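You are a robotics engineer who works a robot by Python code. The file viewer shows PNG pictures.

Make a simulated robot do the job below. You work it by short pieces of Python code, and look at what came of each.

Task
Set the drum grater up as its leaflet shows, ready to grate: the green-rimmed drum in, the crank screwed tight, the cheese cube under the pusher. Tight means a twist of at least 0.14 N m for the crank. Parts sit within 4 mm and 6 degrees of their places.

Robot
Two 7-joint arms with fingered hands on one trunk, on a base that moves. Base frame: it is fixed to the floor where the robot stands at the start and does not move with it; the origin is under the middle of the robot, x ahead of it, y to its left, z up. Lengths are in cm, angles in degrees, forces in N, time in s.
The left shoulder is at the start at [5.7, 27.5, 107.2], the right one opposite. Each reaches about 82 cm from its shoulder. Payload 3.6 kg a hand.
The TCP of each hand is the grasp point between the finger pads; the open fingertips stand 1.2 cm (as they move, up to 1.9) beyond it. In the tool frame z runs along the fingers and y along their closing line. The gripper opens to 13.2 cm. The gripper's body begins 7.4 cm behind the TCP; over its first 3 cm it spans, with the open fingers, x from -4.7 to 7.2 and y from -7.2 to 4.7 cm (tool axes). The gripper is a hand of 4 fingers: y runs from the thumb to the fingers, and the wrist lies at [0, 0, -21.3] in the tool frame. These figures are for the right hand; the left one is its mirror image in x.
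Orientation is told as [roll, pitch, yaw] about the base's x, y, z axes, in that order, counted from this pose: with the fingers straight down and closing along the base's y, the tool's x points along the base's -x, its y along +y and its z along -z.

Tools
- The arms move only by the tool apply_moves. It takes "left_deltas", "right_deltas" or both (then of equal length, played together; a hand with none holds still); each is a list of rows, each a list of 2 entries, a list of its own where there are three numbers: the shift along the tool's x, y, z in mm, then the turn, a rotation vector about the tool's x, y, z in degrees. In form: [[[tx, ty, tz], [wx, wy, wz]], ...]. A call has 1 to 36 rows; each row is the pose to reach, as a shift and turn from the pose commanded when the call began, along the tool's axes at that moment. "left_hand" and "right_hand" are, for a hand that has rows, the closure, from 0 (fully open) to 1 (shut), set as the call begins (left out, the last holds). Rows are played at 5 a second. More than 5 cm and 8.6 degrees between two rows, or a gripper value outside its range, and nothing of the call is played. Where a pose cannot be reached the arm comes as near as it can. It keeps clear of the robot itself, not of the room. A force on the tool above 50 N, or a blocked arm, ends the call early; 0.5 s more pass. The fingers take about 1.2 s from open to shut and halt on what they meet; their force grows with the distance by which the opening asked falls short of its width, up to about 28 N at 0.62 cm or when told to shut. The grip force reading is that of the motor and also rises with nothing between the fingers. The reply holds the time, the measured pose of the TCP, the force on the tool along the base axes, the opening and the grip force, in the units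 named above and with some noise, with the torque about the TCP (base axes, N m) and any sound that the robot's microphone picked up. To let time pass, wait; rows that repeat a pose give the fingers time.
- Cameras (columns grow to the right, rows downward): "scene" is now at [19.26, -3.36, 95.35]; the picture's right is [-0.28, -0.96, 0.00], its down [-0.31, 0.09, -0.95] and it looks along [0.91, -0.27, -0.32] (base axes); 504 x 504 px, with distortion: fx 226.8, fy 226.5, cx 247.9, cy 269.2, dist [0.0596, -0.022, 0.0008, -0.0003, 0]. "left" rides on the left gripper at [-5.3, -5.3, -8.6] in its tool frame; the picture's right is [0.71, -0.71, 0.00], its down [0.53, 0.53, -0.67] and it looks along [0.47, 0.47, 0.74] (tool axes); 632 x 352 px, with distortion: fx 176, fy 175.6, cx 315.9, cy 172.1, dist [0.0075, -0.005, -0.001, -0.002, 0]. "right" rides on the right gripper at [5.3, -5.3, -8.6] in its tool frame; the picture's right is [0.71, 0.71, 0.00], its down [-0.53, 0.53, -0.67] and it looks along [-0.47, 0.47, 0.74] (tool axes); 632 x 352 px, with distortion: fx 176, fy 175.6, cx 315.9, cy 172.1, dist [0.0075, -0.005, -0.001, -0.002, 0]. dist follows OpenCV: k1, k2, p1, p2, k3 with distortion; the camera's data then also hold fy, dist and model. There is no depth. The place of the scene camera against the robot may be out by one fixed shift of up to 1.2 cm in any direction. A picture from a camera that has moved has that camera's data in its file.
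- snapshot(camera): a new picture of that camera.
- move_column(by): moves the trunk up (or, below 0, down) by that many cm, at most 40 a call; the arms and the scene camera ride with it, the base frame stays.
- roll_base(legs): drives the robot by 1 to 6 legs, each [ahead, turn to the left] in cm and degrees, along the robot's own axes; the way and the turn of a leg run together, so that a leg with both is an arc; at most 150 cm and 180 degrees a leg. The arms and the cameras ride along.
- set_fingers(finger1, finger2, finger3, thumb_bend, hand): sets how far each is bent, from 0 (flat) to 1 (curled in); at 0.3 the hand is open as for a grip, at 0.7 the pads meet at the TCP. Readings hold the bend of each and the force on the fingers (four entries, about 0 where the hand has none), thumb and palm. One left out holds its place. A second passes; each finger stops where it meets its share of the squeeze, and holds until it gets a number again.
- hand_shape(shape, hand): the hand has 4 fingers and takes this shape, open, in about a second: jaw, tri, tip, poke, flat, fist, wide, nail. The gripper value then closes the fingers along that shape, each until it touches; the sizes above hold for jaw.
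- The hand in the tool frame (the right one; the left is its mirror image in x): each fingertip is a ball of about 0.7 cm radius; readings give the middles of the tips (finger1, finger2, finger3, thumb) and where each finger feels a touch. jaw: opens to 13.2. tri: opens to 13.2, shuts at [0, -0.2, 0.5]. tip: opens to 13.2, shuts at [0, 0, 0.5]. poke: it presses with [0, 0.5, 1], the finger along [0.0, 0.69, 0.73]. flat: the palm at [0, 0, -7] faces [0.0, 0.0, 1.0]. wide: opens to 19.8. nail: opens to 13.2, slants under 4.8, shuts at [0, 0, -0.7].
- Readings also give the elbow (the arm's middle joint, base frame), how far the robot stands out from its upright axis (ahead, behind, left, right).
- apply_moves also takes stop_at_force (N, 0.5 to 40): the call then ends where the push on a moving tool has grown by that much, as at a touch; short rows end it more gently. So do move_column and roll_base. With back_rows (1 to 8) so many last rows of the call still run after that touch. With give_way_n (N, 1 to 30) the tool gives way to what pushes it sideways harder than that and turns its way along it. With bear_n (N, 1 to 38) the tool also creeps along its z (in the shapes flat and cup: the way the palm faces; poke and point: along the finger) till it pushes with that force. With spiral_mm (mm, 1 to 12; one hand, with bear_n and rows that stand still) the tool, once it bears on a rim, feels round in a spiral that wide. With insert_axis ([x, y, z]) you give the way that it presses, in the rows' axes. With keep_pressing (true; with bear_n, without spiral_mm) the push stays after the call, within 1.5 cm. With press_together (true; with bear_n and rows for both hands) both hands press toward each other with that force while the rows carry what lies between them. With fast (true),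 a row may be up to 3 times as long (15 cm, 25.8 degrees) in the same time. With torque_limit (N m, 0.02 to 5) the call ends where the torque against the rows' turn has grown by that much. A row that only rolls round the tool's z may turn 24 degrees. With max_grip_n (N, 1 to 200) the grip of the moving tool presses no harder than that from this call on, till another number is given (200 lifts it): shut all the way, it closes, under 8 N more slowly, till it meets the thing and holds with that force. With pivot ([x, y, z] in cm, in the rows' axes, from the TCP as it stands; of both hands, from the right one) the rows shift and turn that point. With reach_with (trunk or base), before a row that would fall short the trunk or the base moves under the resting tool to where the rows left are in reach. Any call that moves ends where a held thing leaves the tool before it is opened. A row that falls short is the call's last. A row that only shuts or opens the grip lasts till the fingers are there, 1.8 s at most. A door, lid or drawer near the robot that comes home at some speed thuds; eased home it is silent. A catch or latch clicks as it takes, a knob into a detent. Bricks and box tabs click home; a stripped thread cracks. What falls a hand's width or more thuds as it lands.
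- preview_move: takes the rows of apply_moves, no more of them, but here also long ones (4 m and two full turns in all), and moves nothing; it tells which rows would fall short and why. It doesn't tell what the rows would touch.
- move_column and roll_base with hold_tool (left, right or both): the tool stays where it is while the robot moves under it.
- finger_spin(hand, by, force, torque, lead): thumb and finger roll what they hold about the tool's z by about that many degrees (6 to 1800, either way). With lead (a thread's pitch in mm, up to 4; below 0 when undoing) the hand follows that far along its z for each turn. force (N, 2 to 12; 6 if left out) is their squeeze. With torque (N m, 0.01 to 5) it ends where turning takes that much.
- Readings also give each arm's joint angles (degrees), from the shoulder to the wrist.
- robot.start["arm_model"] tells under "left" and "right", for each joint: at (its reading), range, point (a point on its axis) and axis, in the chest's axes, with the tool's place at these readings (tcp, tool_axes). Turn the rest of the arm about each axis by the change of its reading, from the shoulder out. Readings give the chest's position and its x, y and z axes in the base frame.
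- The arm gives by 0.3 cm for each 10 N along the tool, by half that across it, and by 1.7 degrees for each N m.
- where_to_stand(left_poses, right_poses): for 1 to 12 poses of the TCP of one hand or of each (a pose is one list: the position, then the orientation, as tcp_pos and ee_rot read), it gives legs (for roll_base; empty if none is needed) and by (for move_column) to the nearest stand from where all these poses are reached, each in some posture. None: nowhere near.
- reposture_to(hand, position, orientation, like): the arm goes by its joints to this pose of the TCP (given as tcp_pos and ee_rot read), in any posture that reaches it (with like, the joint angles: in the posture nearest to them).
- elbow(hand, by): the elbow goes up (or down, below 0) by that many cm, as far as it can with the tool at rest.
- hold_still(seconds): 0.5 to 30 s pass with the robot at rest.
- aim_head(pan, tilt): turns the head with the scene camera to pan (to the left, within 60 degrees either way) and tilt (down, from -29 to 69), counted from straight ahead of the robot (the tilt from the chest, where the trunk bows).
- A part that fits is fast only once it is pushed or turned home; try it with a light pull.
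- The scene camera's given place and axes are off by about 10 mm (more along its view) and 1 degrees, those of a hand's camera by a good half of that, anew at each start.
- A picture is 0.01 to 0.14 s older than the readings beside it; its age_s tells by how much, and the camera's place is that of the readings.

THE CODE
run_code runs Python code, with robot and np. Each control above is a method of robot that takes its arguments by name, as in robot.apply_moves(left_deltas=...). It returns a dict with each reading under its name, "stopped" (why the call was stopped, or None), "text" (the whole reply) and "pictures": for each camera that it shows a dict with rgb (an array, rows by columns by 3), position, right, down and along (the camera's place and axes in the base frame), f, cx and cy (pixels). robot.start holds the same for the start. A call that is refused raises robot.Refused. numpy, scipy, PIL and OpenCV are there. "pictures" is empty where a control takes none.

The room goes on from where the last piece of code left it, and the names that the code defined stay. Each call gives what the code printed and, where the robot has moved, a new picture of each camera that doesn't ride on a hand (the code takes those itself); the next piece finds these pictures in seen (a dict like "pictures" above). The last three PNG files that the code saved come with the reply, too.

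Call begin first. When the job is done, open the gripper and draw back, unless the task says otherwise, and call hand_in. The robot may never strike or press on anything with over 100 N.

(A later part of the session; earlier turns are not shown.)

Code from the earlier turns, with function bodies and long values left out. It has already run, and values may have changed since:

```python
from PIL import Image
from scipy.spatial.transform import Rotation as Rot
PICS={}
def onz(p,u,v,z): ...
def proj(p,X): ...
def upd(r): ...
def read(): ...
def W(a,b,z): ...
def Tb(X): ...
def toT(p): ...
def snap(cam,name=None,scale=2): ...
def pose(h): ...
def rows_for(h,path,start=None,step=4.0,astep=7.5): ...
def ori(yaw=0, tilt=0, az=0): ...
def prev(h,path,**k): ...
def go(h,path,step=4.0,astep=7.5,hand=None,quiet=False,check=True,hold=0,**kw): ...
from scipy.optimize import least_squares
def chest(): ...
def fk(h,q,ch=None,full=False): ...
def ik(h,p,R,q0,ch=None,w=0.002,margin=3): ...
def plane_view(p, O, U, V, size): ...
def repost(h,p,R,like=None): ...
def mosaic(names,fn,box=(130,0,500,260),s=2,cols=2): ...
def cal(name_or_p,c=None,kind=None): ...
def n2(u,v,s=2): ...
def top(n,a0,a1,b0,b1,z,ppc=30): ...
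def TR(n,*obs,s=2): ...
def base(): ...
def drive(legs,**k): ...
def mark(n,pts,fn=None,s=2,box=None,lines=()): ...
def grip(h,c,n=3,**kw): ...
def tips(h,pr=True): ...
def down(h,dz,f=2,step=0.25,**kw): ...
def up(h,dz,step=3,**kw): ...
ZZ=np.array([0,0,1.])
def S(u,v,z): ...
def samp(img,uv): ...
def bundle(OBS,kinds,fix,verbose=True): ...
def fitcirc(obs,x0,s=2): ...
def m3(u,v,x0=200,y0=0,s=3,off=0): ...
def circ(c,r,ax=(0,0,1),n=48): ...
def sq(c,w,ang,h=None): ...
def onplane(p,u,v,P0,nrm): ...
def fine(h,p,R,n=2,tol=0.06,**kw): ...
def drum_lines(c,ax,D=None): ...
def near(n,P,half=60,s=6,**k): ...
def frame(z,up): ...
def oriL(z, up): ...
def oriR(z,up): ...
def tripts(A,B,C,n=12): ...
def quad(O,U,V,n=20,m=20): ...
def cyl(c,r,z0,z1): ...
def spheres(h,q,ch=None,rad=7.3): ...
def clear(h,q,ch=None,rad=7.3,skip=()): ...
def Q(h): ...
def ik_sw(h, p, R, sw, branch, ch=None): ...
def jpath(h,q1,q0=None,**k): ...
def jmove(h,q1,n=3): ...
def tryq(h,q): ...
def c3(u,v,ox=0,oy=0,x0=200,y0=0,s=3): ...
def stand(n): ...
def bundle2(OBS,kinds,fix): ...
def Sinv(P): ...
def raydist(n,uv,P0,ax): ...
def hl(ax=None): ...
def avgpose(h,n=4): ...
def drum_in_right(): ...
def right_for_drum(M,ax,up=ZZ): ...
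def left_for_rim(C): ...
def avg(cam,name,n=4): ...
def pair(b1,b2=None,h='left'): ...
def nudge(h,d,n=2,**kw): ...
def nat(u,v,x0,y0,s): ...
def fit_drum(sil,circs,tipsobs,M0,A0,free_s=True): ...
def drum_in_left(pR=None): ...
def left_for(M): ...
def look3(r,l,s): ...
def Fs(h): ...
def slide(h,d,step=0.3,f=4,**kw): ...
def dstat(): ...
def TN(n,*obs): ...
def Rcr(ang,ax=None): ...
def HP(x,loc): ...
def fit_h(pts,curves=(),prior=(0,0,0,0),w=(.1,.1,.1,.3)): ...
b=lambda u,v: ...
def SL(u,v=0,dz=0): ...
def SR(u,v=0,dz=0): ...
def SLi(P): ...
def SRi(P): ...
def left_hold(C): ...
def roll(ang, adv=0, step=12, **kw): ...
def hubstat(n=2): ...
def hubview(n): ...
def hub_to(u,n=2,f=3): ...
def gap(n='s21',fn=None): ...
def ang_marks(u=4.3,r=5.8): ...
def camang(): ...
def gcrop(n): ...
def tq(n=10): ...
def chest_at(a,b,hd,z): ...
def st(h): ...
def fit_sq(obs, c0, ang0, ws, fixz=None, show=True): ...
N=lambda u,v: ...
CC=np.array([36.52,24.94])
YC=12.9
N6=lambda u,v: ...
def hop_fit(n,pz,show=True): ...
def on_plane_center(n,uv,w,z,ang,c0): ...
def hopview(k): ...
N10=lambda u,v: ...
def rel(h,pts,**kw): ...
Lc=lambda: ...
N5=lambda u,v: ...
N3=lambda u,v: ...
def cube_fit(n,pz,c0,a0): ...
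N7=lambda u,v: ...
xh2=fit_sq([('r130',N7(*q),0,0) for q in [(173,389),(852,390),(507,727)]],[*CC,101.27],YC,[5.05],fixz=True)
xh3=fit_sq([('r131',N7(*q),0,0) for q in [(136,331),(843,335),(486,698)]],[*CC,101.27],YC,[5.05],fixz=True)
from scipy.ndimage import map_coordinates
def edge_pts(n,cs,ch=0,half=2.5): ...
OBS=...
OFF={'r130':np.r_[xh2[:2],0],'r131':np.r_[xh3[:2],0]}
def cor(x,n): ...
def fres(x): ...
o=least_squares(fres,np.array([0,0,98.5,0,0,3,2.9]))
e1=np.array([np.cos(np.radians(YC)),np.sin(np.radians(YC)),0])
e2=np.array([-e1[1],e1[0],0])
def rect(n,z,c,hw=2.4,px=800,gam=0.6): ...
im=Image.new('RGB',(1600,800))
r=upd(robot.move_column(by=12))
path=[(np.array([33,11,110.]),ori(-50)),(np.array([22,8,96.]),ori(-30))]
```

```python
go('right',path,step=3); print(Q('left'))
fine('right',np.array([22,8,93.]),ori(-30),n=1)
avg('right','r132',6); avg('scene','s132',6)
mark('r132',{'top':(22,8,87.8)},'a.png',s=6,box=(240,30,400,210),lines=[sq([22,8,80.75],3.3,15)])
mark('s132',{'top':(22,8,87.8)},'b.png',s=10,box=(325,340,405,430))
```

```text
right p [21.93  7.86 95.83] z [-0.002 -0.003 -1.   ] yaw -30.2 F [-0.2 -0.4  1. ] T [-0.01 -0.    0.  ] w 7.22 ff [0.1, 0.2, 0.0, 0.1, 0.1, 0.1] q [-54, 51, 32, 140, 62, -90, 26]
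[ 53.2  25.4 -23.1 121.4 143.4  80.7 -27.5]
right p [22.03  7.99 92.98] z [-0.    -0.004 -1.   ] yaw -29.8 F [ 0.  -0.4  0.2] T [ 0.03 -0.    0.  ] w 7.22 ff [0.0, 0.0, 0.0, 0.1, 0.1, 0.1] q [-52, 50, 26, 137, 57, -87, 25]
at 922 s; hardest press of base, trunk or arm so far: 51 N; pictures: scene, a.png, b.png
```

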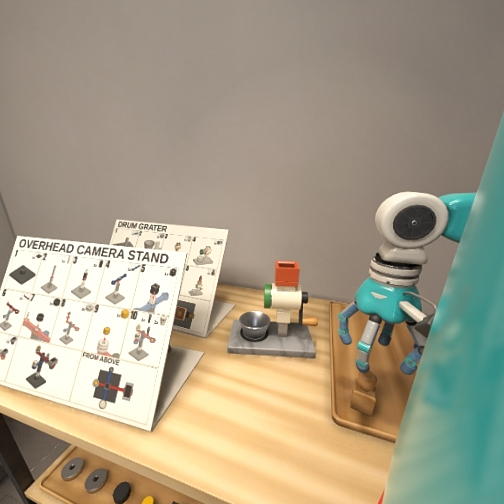

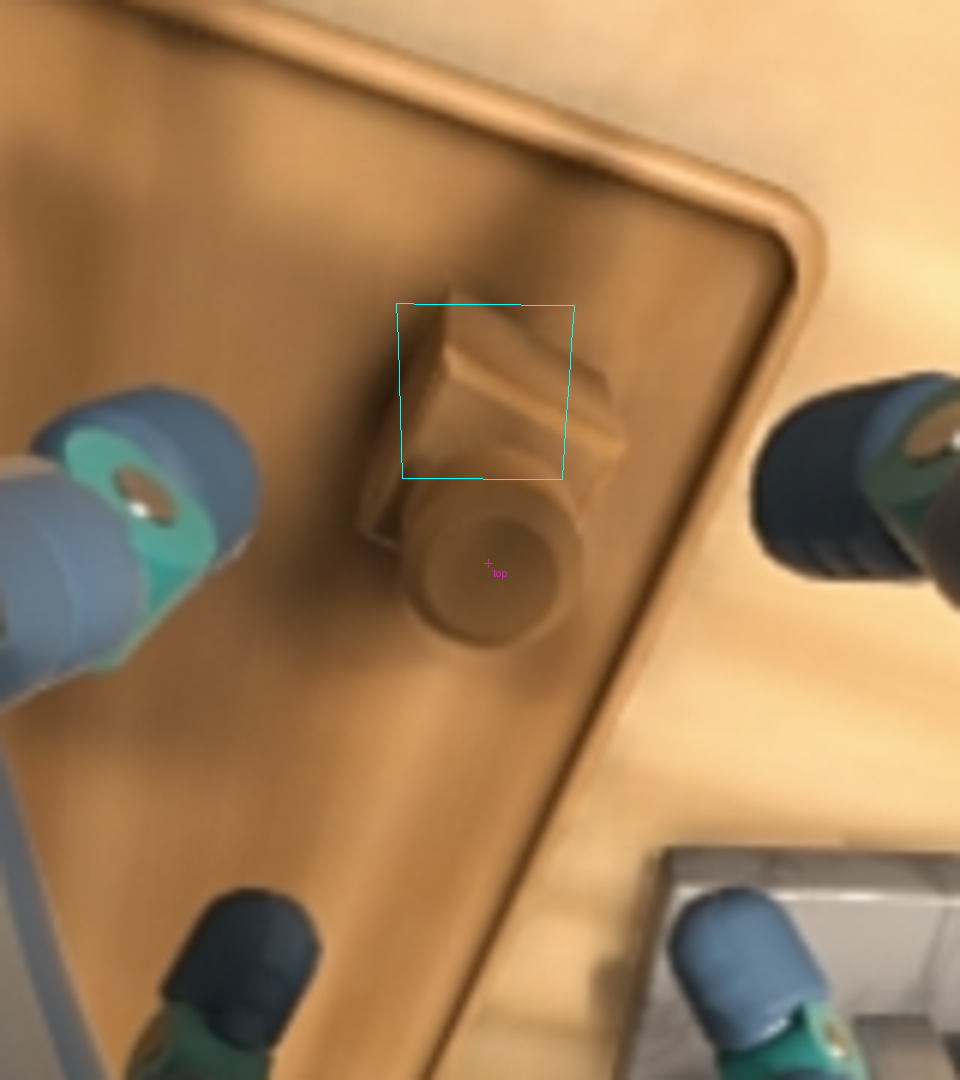

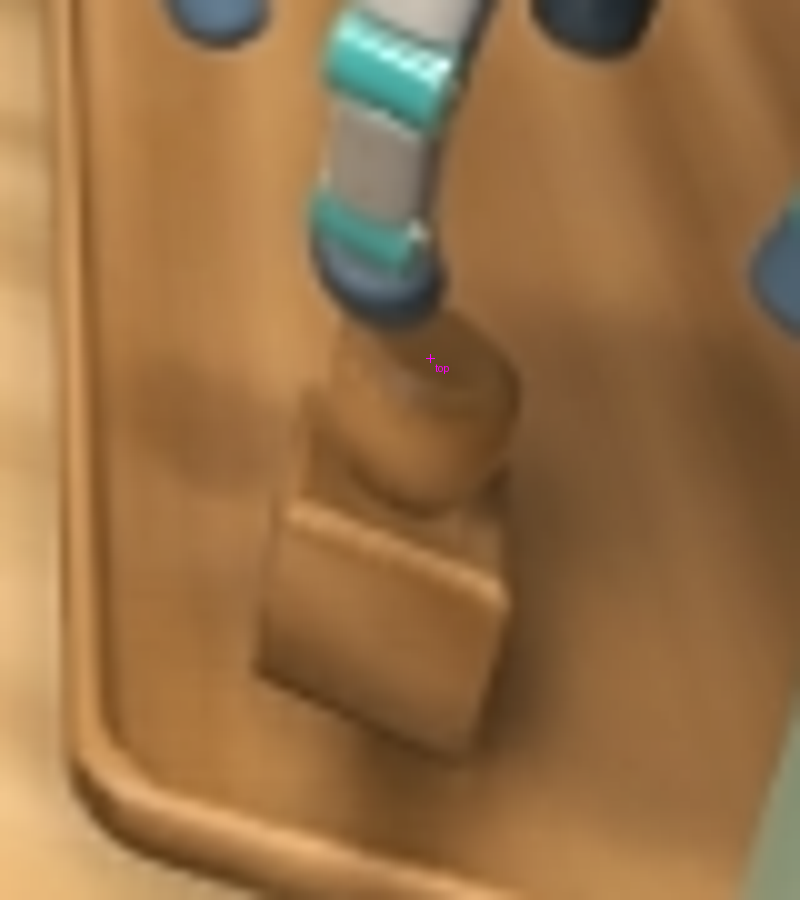

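```python
N6b=lambda u,v:np.array(nat(u,v,240,30,6))
for H in (3.3,3.6,3.9):
    xp=fit_sq([('r132',N6b(*q),0,0) for q in [(448,354),(628,446),(358,534)]]+[('r132',N6b(*q),0,-H) for q in [(451,281),(608,378)]],[22,8,80.75+H],-12,[3.3],fixz=True)
pts={str(z):np.r_[22,8,z] for z in (81,82,83,84,85,86,87,88)}
im=Image.new('RGB',(1400,900))
im.paste(mark('s104',pts,None,s=14,box=(235,290,285,354)),(0,0)); im.paste(mark('s122',pts,None,s=12,box=(350,300,408,375)),(700,0)); im.save('a.png')
```

```text
c [22.42  8.22 84.05] ang -11.5 w [3.5] rms 0.66
c [22.34  8.19 84.35] ang -11.7 w [3.45] rms 0.45
c [22.26  8.16 84.65] ang -12.0 w [3.4] rms 0.42
at 922 s; hardest press of base, trunk or arm so far: 51 N; pictures: a.png
```

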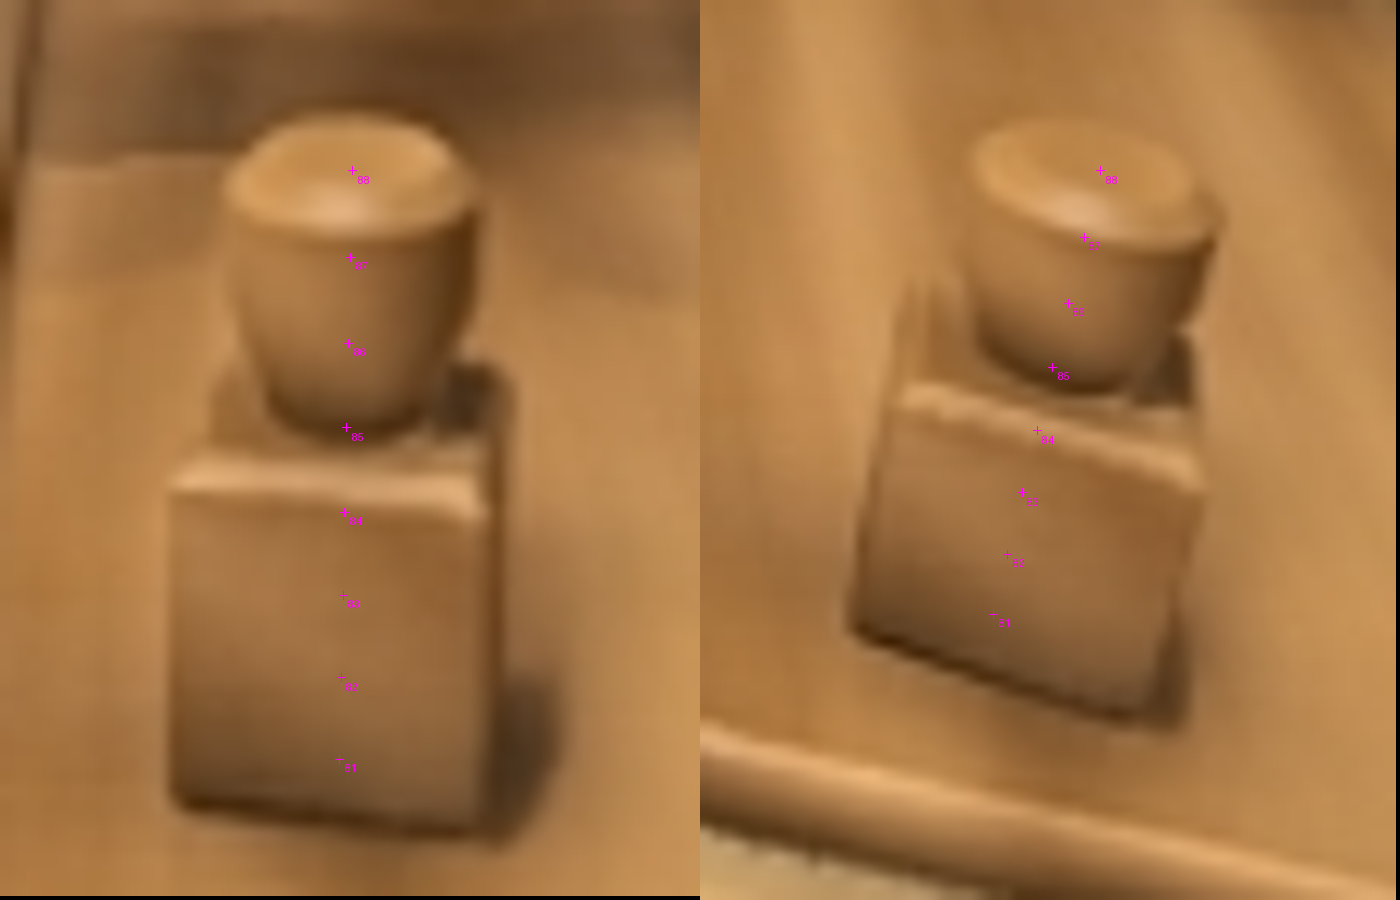

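```python
PU=np.array([22.2,8.12])
go('right',[(np.r_[PU,90.5],ori(-12))],step=1.5,hand=0.6)
go('right',[(np.r_[PU,86.9],ori(-12))],step=0.4,stop_at_force=2)
avg('right','r133',6)
p,R=pose('right')
mark('r133',{'top':np.r_[p[:2],87.7]},'a.png',s=6,box=(240,40,400,220),lines=[sq([*p[:2],80.75],3.3,-12),sq([*p[:2],84.7],3.3,-12),circ(np.r_[p[:2],87.1],1.35,ZZ)])
```

```text
right p [22.12  8.14 90.42] z [ 0.001  0.003 -1.   ] yaw -11.8 F [ 0.2 -0.4 -0.7] T [-0.01  0.01 -0.01] w 5.19 ff [0.0, 0.1, 0.0, 0.1, 0.1, 0.0] q [-53, 53, 20, 134, 55, -80, 8]
right p [22.29  8.14 86.78] z [ 0.003  0.005 -1.   ] yaw -12.4 F [-0.5 -0.5  0.3] T [-0.01 -0.01  0.  ] w 5.32 ff [0.0, 0.0, 0.0, 0.1, 0.0, 0.1] q [-50, 51, 14, 129, 50, -77, 8]
at 925 s; hardest press of base, trunk or arm so far: 51 N; pictures: scene, a.png
```

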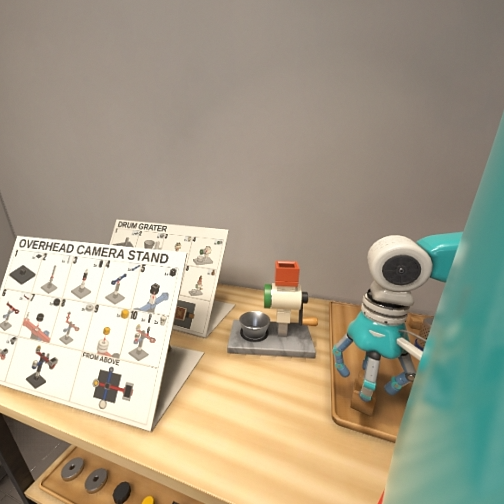

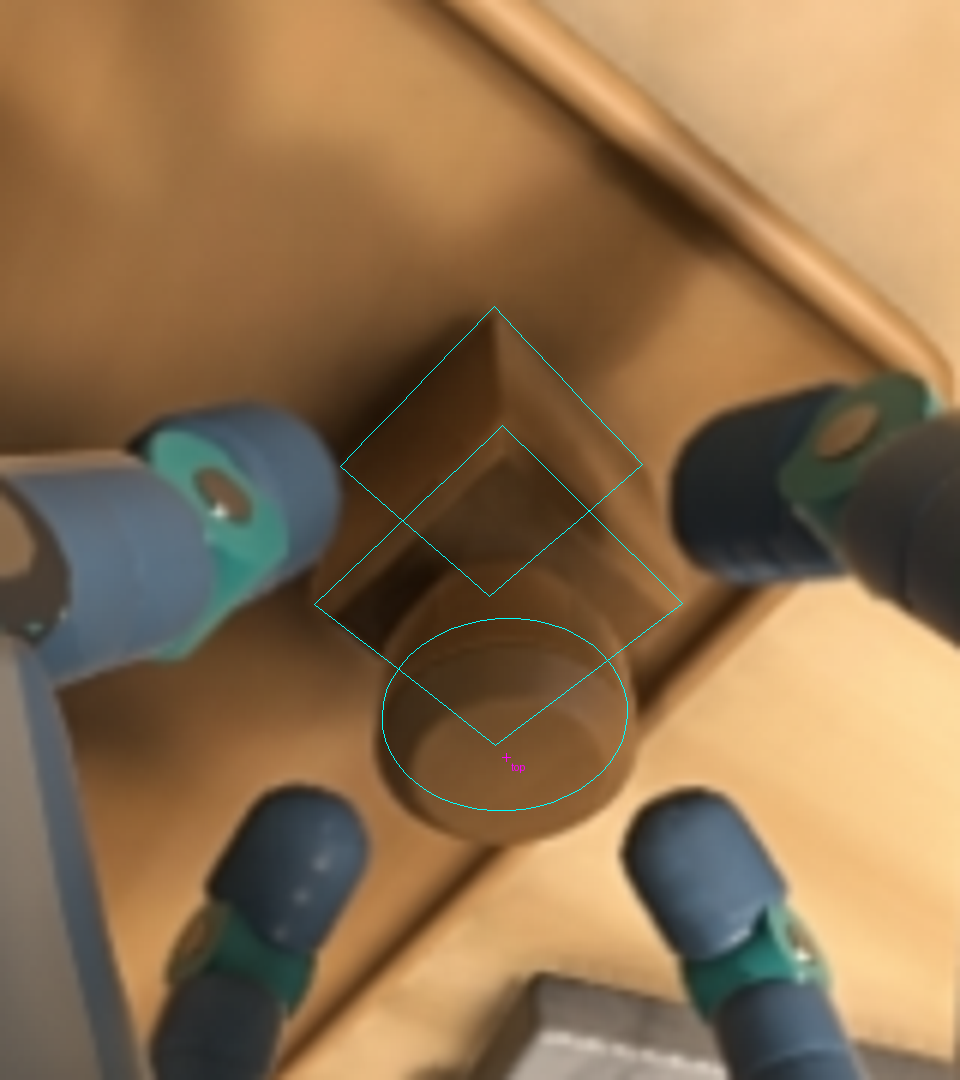

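```python
grip('right',0.74,n=3,max_grip_n=5)
grip('right',1.0,n=6,max_grip_n=5)
grip('right',1.0,n=3,max_grip_n=12)
pgp=avgpose('right',2)[0]; avg('right','r134',6)
up('right',1.0,step=0.25); up('right',6,step=1.0)
avg('right','r135',6)
im=Image.new('RGB',(1680,1080))
for i,n in enumerate(['r134','r135']): im.paste(mark(n,{},None,s=6,box=(250,40,390,220)),(840*i,0))
im.save('a.png')
```

```text
right p [22.28  8.13 86.79] z [ 0.002  0.003 -1.   ] yaw -12.4 F [-0.2  0.  -0. ] T [ 0.01 -0.02 -0.03] w 3.44 ff [0.1, 0.0, 0.0, 0.0, 0.1, 0.0] q [-50, 51, 14, 129, 50, -77, 8]
right p [22.29  8.13 86.78] z [ 0.002  0.003 -1.   ] yaw -12.4 F [-0.1 -0.   0.2] T [-0.01  0.04 -0.01] w 2.5 ff [3.8, 3.5, 2.9, 0.0, 3.7, 0.0] q [-50, 51, 14, 129, 50, -77, 8]
    right_touch: [[1.57, -0.09, 0.5], [0.07, 1.37, 0.52], [-1.25, -0.03, 0.54], [-0.03, -1.38, 0.5]]
right p [22.28  8.12 86.78] z [ 0.002  0.003 -1.   ] yaw -12.4 F [-0.  -0.  -0.2] T [0.04 0.   0.03] w 2.48 ff [11.0, 10.6, 9.9, 0.0, 11.6, 0.1] q [-50, 51, 14, 129, 50, -77, 8]
    right_touch: [[1.55, -0.12, 0.5], [0.12, 1.45, 0.53], [-1.21, -0.01, 0.54], [0.01, -1.41, 0.47]]
right p [22.38  8.07 87.91] z [ 0.002  0.003 -1.   ] yaw -12.4 F [-0.2 -0.5 -0.8] T [ 0.04  0.02 -0.03] w 2.49 ff [11.4, 10.7, 10.0, 0.0, 11.7, 0.1] q [-51, 52, 16, 130, 52, -78, 8]
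    right_touch: [[1.54, -0.11, 0.46], [0.11, 1.41, 0.51], [-1.31, -0.07, 0.49], [0.01, -1.29, 0.56]]
right p [22.18  8.16 94.01] z [ 0.002  0.003 -1.   ] yaw -12.4 F [-0.3  0.4 -0.6] T [-0.03  0.    0.04] w 2.48 ff [11.4, 10.5, 9.9, 0.1, 11.5, 0.0] q [-55, 54, 27, 137, 60, -84, 10]
    right_touch: [[1.52, -0.1, 0.49], [0.15, 1.4, 0.47], [-1.29, 0.0, 0.51], [0.06, -1.37, 0.5]]
at 934 s; hardest press of base, trunk or arm so far: 51 N; pictures: scene, a.png
```

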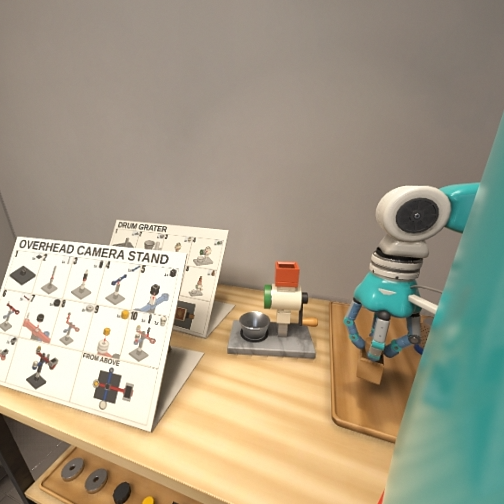

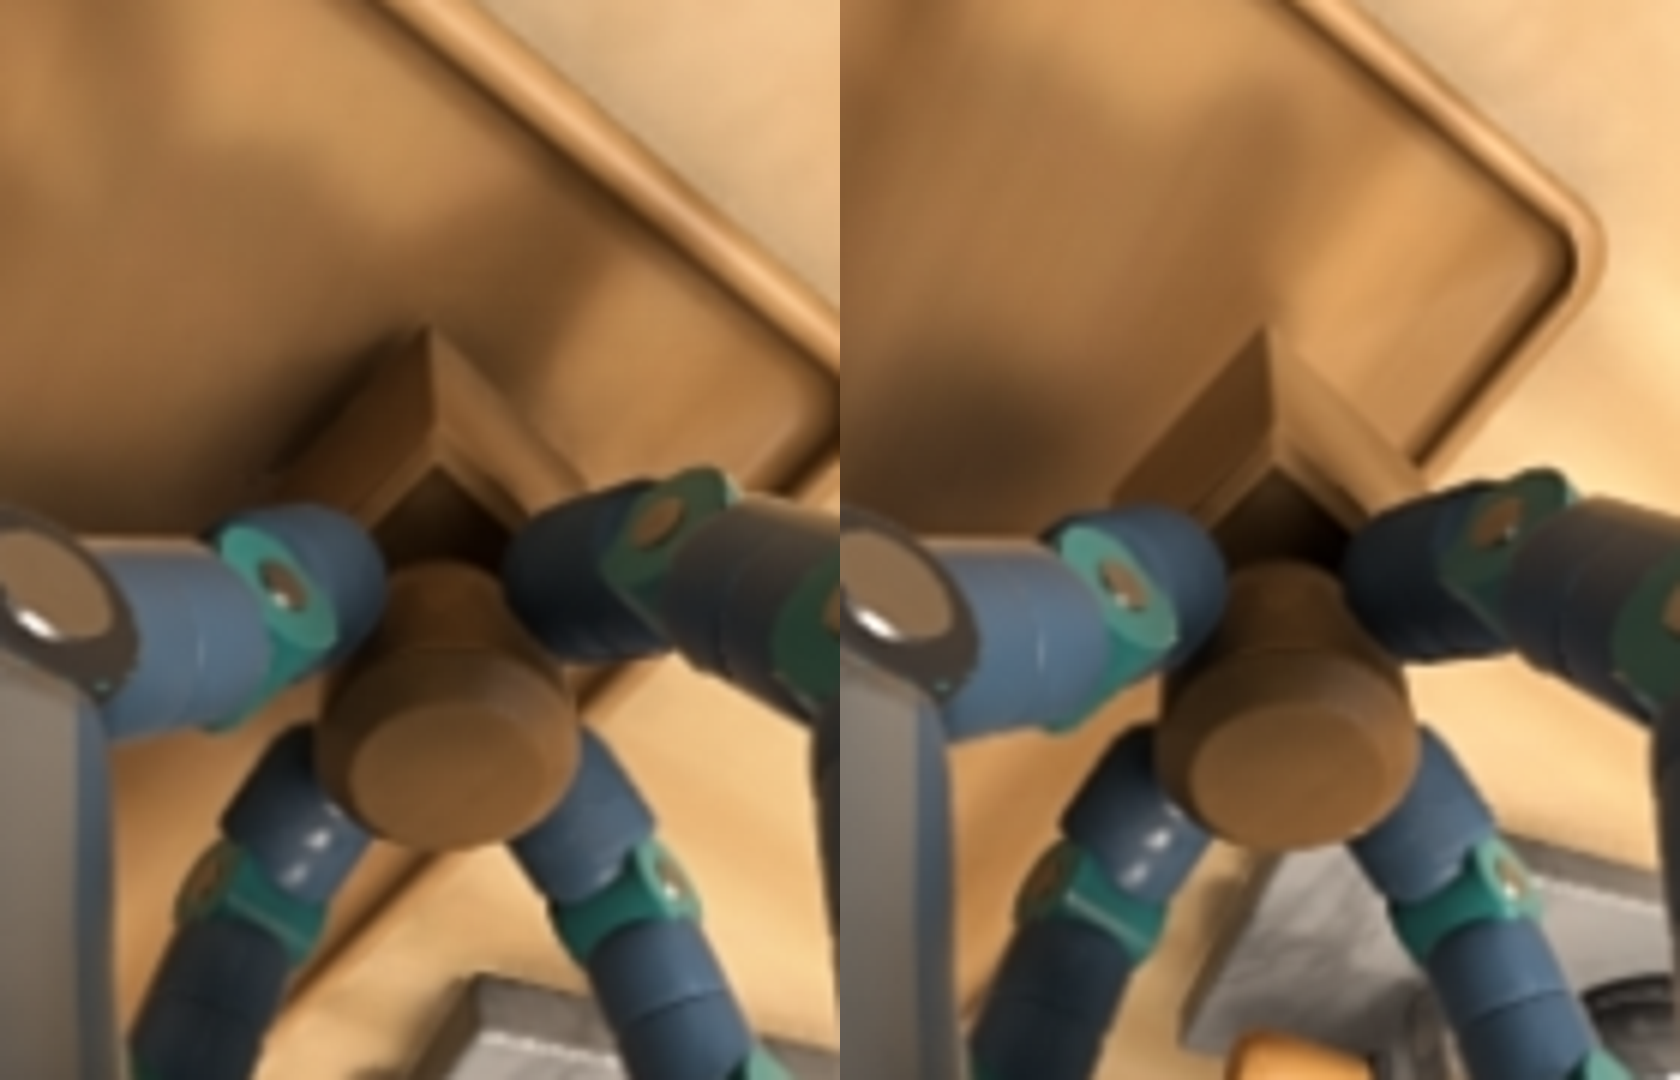

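```python
HC=np.array([36.58,24.9])
go('right',[(np.array([27,9,100.]),ori(-8)),(np.array([32,14,110.]),ori(5)),(np.r_[HC,110.5],ori(YC))],step=2.5); print(Q('left'))
fine('right',np.r_[HC,108.6],ori(YC),n=1)
avg('right','r136',8); avg('scene','s136',8)
p,R=pose('right')
mark('r136',{},'a.png',s=9,box=(265,50,375,170),lines=[sq([*HC,101.27],5.05,YC),sq([*HC,100.85],3.55,YC),sq([*p[:2],p[2]-6.03],3.3,YC)])
mark('s136',{},'b.png',s=14,box=(262,222,317,292))
mark('r136',{},'c.png',s=9,box=(265,50,375,170))
```

```text
right p [ 36.71  25.   110.37] z [-0.001 -0.002 -1.   ] yaw 13.1 F [-0.3 -0.5 -0.2] T [ 0.04  0.   -0.02] w 2.4 ff [10.9, 10.7, 9.3, 0.0, 11.0, 0.1] q [-31, 97, 28, 100, 98, -87, -21]
    right_touch: [[1.46, -0.05, 0.48], [0.09, 1.4, 0.54], [-1.3, 0.13, 0.51], [-0.03, -1.43, 0.55]]
[ 53.5  25.4 -23.  121.4 143.6  80.8 -27.7]
right p [ 36.52  24.83 108.56] z [-0.001 -0.002 -1.   ] yaw 13.1 F [ 0.  -0.5 -0.3] T [ 0.   -0.04  0.04] w 2.4 ff [11.1, 10.7, 9.7, 0.0, 10.9, 0.2] q [-30, 96, 24, 101, 97, -84, -20]
    right_touch: [[1.42, -0.12, 0.51], [0.16, 1.4, 0.47], [-1.29, 0.1, 0.54], [-0.01, -1.38, 0.57]]
at 939 s; hardest press of base, trunk or arm so far: 51 N; pictures: scene, a.png, b.png, c.png
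```

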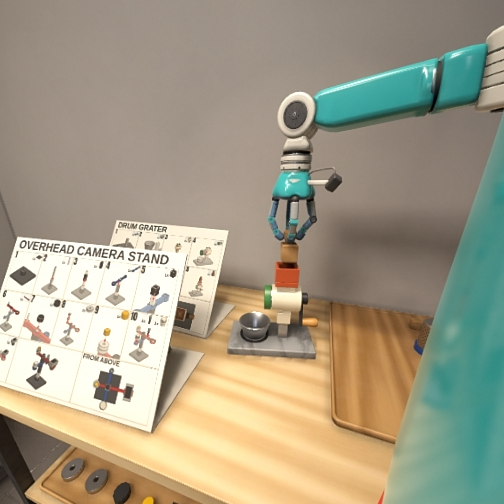

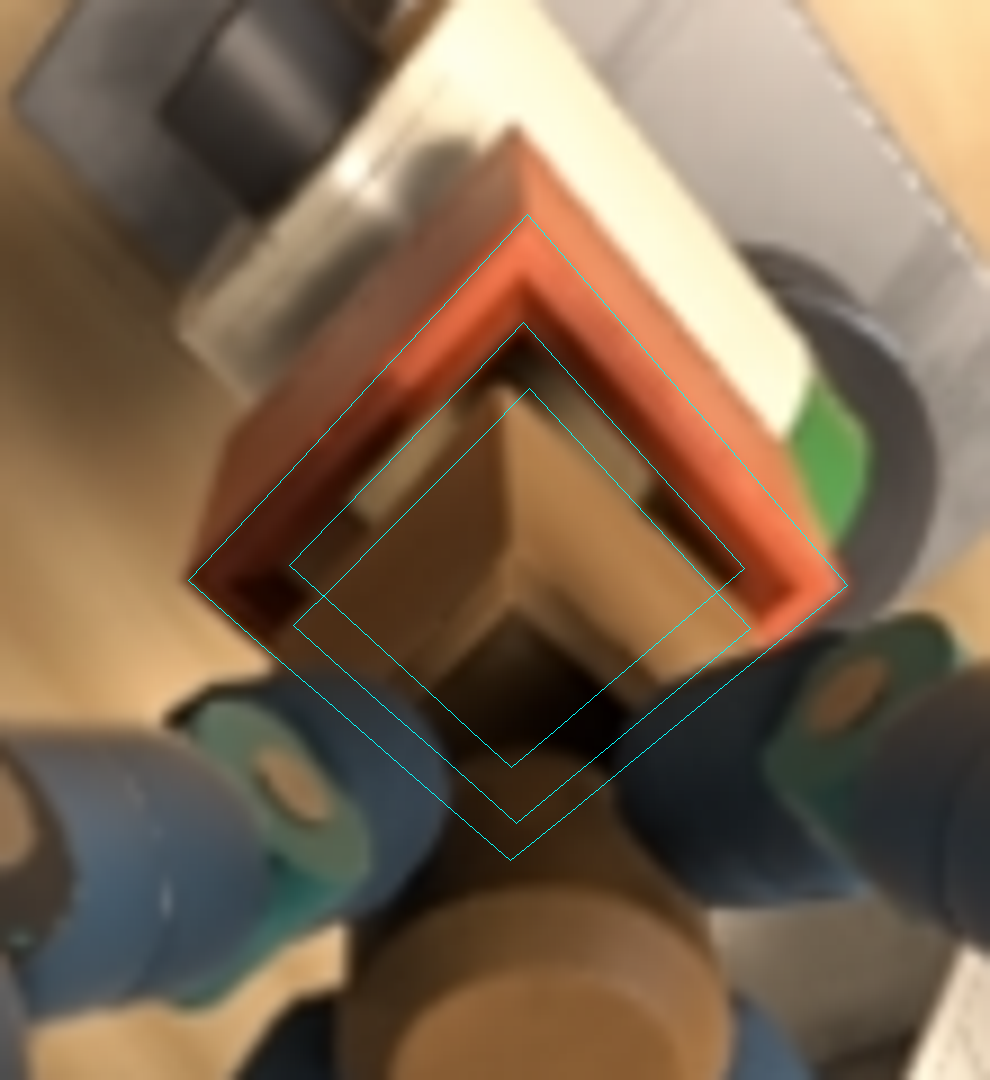

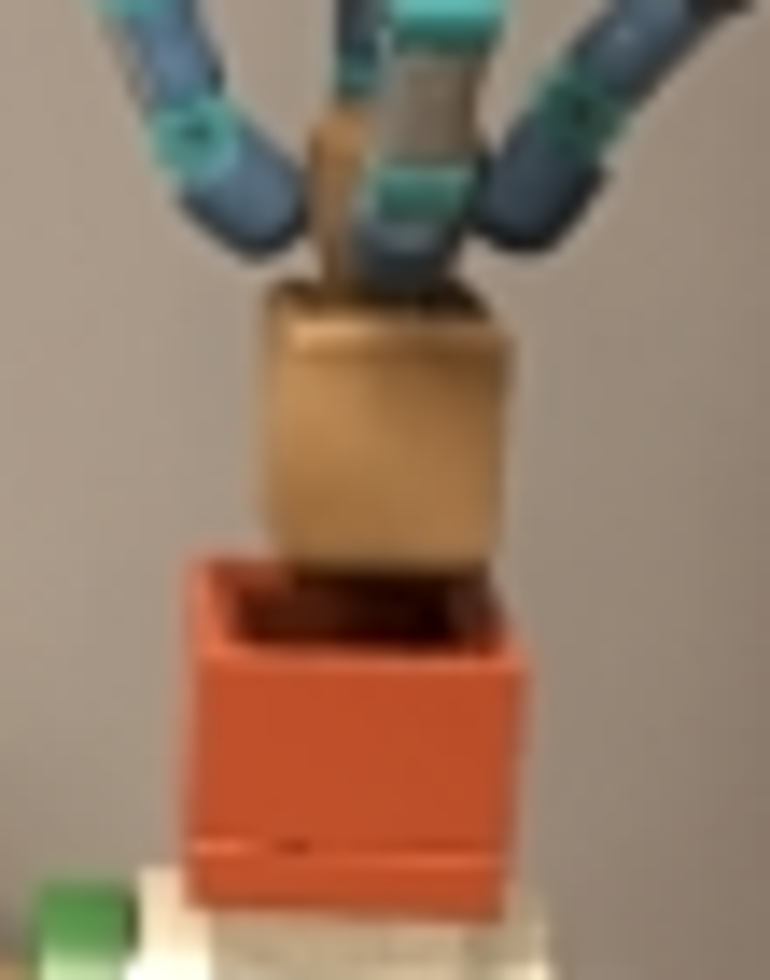

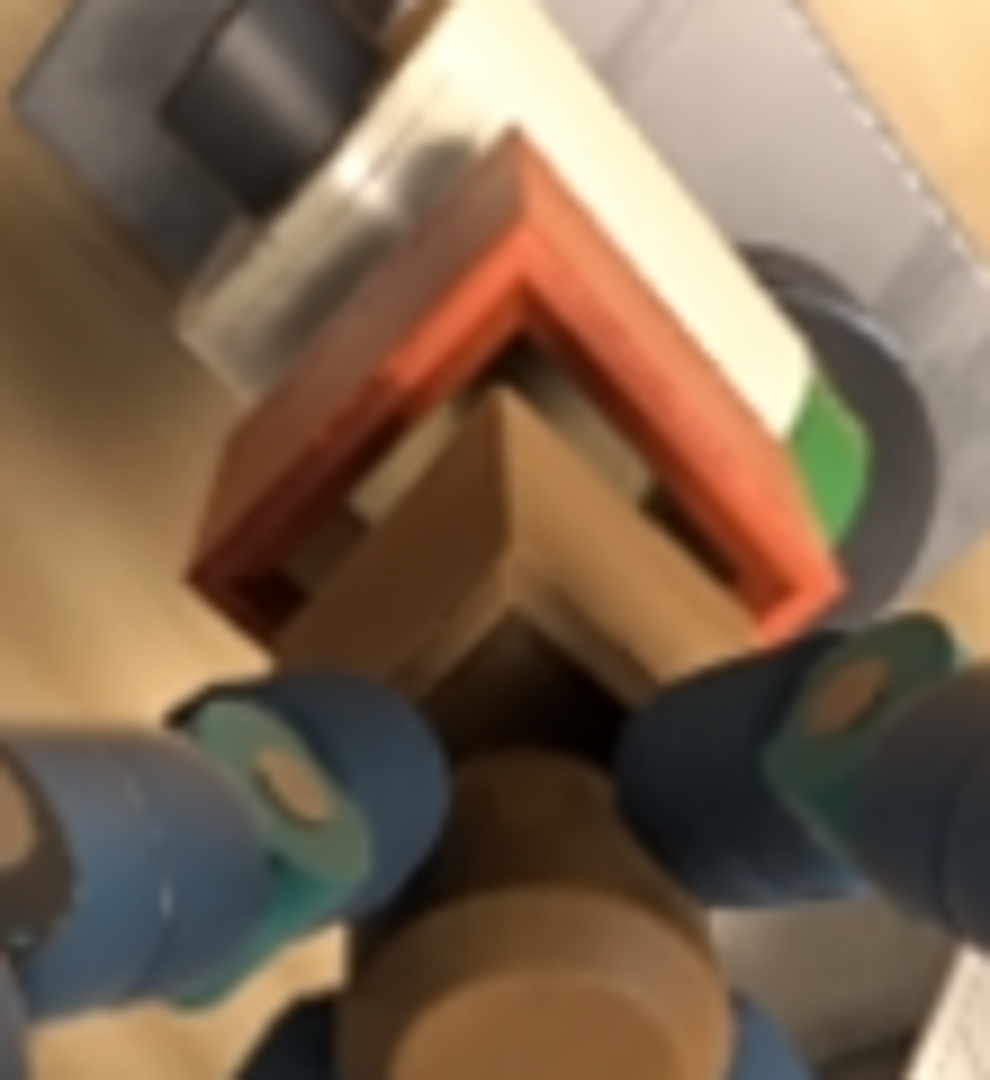

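```python
N9=lambda u,v:np.array(nat(u,v,265,50,9))
def edge_line(n,a,b,z,half=2.0,ch=None):
    im=PICS[n]['rgb']; t=(b-a)/np.linalg.norm(b-a); nn=np.array([t[1],-t[0]]); E=[]
    for s in np.linspace(0,1,12):
        q=a+(b-a)*s; ds=np.linspace(-half,half,41); P=q+ds[:,None]*nn
        v=np.stack([map_coordinates(im[...,k],[P[:,1],P[:,0]],order=3) for k in range(3)],1); dv=np.linalg.norm(np.gradient(v,axis=0),axis=1); E.append(P[np.argmax(dv)])
    P=np.array([onz(cal(n),*q,z) for q in E])-np.r_[HC,0]; L=np.stack([P@e1,P@e2],1); m=L.mean(0); _,_,vt=np.linalg.svd(L-m); a=np.degrees(np.arctan2(vt[0,1],vt[0,0])); print(n,m.round(2),'ang %.1f'%((a+45)%90-45)); return m
p,R=pose('right'); print('TCP',p,(p-np.r_[HC,0])@e1,(p-np.r_[HC,0])@e2)
zb=p[2]-6.03
print('pusher edges'); edge_line('r136',N9(470,415),N9(370,525),zb); edge_line('r136',N9(540,418),N9(730,608),zb)
print('hopper'); 
for q in [(185,579),(850,585),(524,215)]: 
    c=on_plane_center('r136',N9(*q),5.07,101.27,YC,HC); print(c)
print('pusher bottom',on_plane_center('r136',N9(499,381),3.3,zb,YC,HC),'top',on_plane_center('r136',N9(515,555),3.3,zb+3.95,YC,HC))
im=PICS['s136']['rgb']
for y in (247,250,254,258,260,270,272,276,280): print(y,np.round(im[y,273:302,2]).astype(int).tolist())
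```

```text
TCP [ 36.51921057  24.82782082 108.56      ] -0.07536918931636473 -0.0567862126435378
pusher edges
r136 [-0.47 -1.9 ] ang 5.1
r136 [-1.71 -0.13] ang 4.4
hopper
[ 36.59  24.87 101.27]
[ 36.57  24.91 101.27]
[ 36.62  24.9  101.27]
pusher bottom [ 36.72  24.62 102.53] top [ 36.64  24.62 106.48]
247 [136, 136, 135, 135, 134, 132, 129, 109, 88, 85, 76, 66, 62, 61, 57, 50, 48, 45, 43, 38, 34, 36, 37, 40, 48, 84, 126, 125, 124]
250 [136, 136, 135, 135, 134, 132, 126, 111, 95, 92, 86, 85, 82, 80, 77, 70, 63, 62, 60, 57, 56, 53, 50, 52, 59, 101, 125, 125, 124]
254 [136, 136, 135, 134, 134, 132, 125, 109, 88, 81, 76, 75, 75, 75, 76, 75, 73, 72, 70, 69, 66, 65, 65, 66, 73, 116, 124, 124, 124]
258 [135, 134, 134, 133, 133, 132, 126, 106, 82, 67, 63, 62, 62, 64, 65, 66, 67, 68, 68, 70, 71, 70, 70, 73, 84, 119, 122, 122, 123]
260 [135, 134, 131, 130, 129, 130, 129, 121, 93, 70, 62, 64, 65, 64, 64, 66, 66, 67, 70, 72, 73, 74, 75, 80, 93, 120, 123, 122, 122]
270 [131, 122, 98, 59, 44, 43, 42, 43, 44, 44, 43, 44, 44, 43, 43, 44, 44, 45, 44, 44, 44, 42, 44, 43, 44, 49, 78, 110, 118]
272 [130, 120, 97, 58, 45, 44, 43, 43, 43, 42, 42, 42, 42, 41, 41, 41, 42, 41, 41, 42, 41, 41, 42, 43, 45, 52, 84, 115, 118]
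276 [128, 113, 85, 54, 46, 44, 44, 43, 43, 43, 43, 42, 42, 43, 42, 43, 42, 42, 41, 42, 42, 42, 42, 42, 46, 65, 102, 117, 120]
280 [127, 112, 75, 50, 43, 42, 42, 42, 43, 44, 44, 42, 42, 43, 42, 43, 43, 42, 42, 42, 43, 42, 42, 44, 47, 70, 112, 118, 119]
at 939 s; hardest press of base, trunk or arm so far: 51 N; pictures: none, as the robot has not moved
```

```python
p,R=pose('right')
go('right',[(p+0.08*e1+0.22*e2-ZZ*0.7,ori(13.1-4.7))],step=0.4,astep=2.5,hold=1)
avg('right','r137',8); avg('scene','s137',8)
p,R=pose('right'); zb=p[2]-6.03
print('pusher edges'); edge_line('r137',N9(470,415),N9(370,525),zb); edge_line('r137',N9(540,418),N9(730,608),zb)
mark('r137',{},'a.png',s=9,box=(265,50,375,170),lines=[sq([36.59,24.89,101.27],5.07,YC),sq([36.59,24.89,zb],3.3,YC)])
mark('s137',{},'b.png',s=14,box=(262,222,317,292))
```

```text
right p [ 36.75  25.22 107.93] z [-0.002  0.003 -1.   ] yaw 8.4 F [-0.1  0.6 -1. ] T [-0.01  0.05 -0.01] w 2.4 ff [11.1, 10.7, 9.9, 0.0, 11.0, 0.0] q [-29, 97, 21, 101, 97, -81, -16]
    right_touch: [[1.55, -0.09, 0.53], [0.04, 1.44, 0.47], [-1.31, 0.14, 0.49], [-0.02, -1.36, 0.45]]
pusher edges
r137 [-0.53 -1.59] ang 0.1
r137 [-1.61  0.26] ang -0.7
at 940 s; hardest press of base, trunk or arm so far: 51 N; pictures: scene, a.png, b.png
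```

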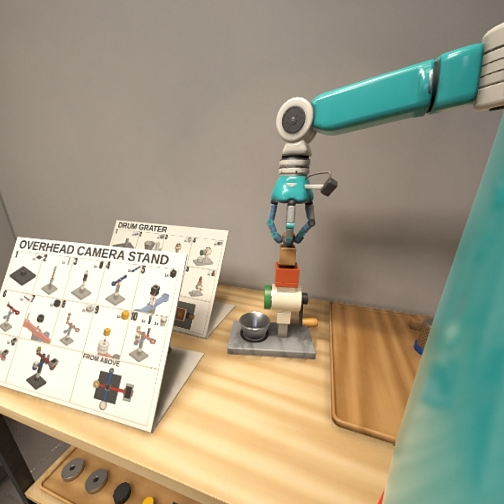

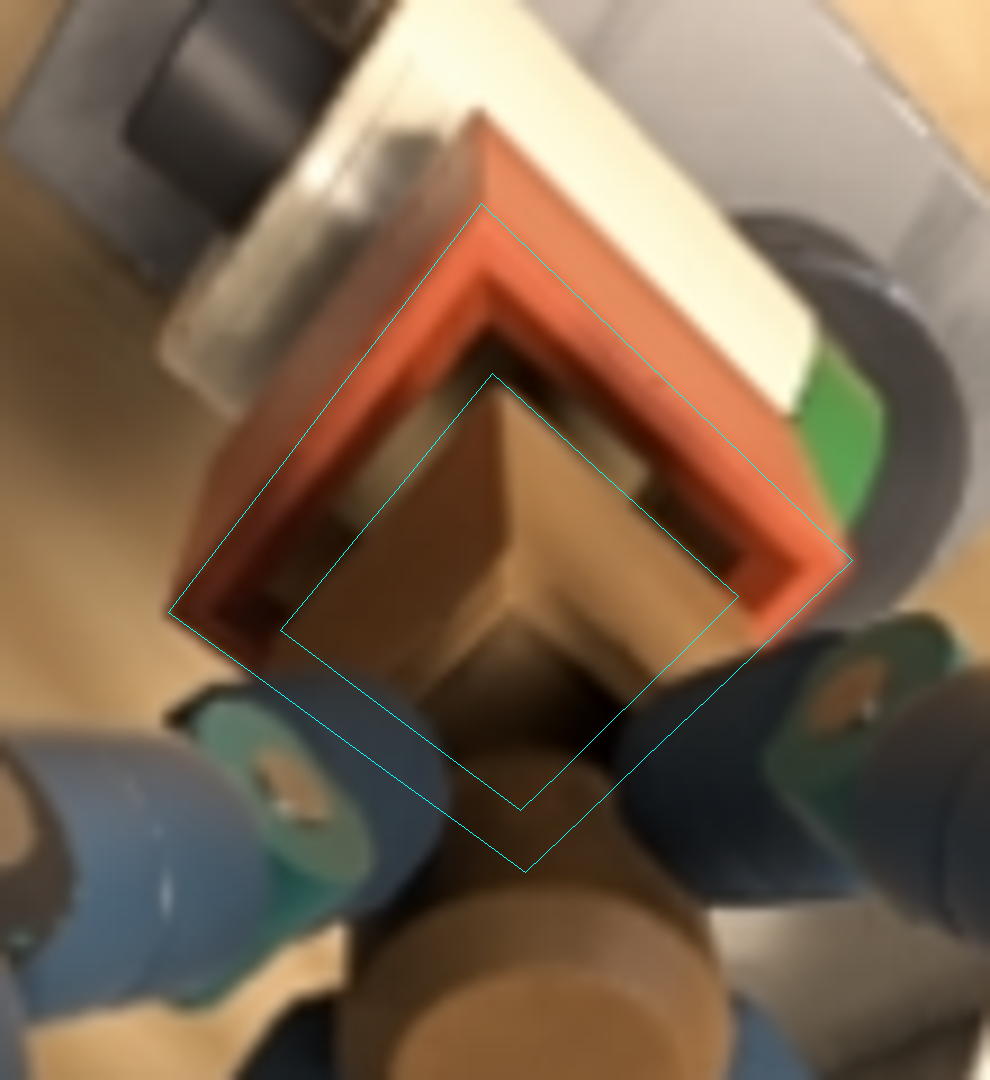

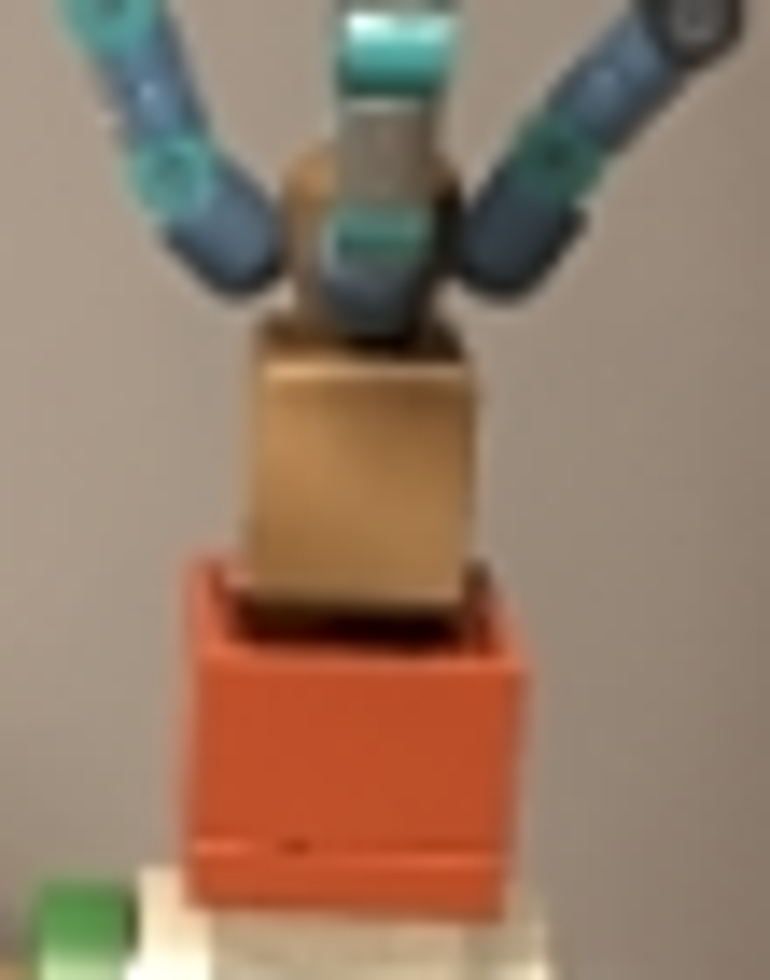

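```python
d0=-0.06*e2-0.02*e1
r=rel('right',[d0]+[d0-ZZ*0.15*i for i in range(1,20)],stop_at_force=2.0)
read(); st('right')
avg('right','r138',6); avg('scene','s138',6)
mark('r138',{},'a.png',s=9,box=(265,50,375,170))
mark('s138',{},'b.png',s=14,box=(262,222,317,292))
```

```text
right p [ 36.51  25.07 105.04] z [-0.002  0.003 -1.   ] yaw 8.4 F [-0.2 -0.5  0. ] T [ 0.    0.   -0.02] w 2.39 ff [11.0, 10.8, 9.9, 0.0, 11.1, 0.0] q [-28, 100, 14, 101, 98, -75, -16]
    right_touch: [[1.39, -0.15, 0.49], [0.11, 1.42, 0.4], [-1.36, 0.12, 0.46], [0.03, -1.41, 0.43]]
right p [ 36.5   25.07 105.04] z [-0.002  0.003 -1.   ] yaw 8.4 F [ 0.3  0.3 -0.1] T [ 0.01  0.02 -0.04] w 2.36 ff [11.0, 10.8, 9.8, 0.0, 11.1, 0.0] q [-28, 99, 14, 101, 98, -75, -16]
    right_touch: [[1.42, -0.11, 0.57], [0.13, 1.42, 0.48], [-1.35, 0.11, 0.58], [0.02, -1.43, 0.52]]
at 945 s; hardest press of base, trunk or arm so far: 51 N; pictures: scene, a.png, b.png
```

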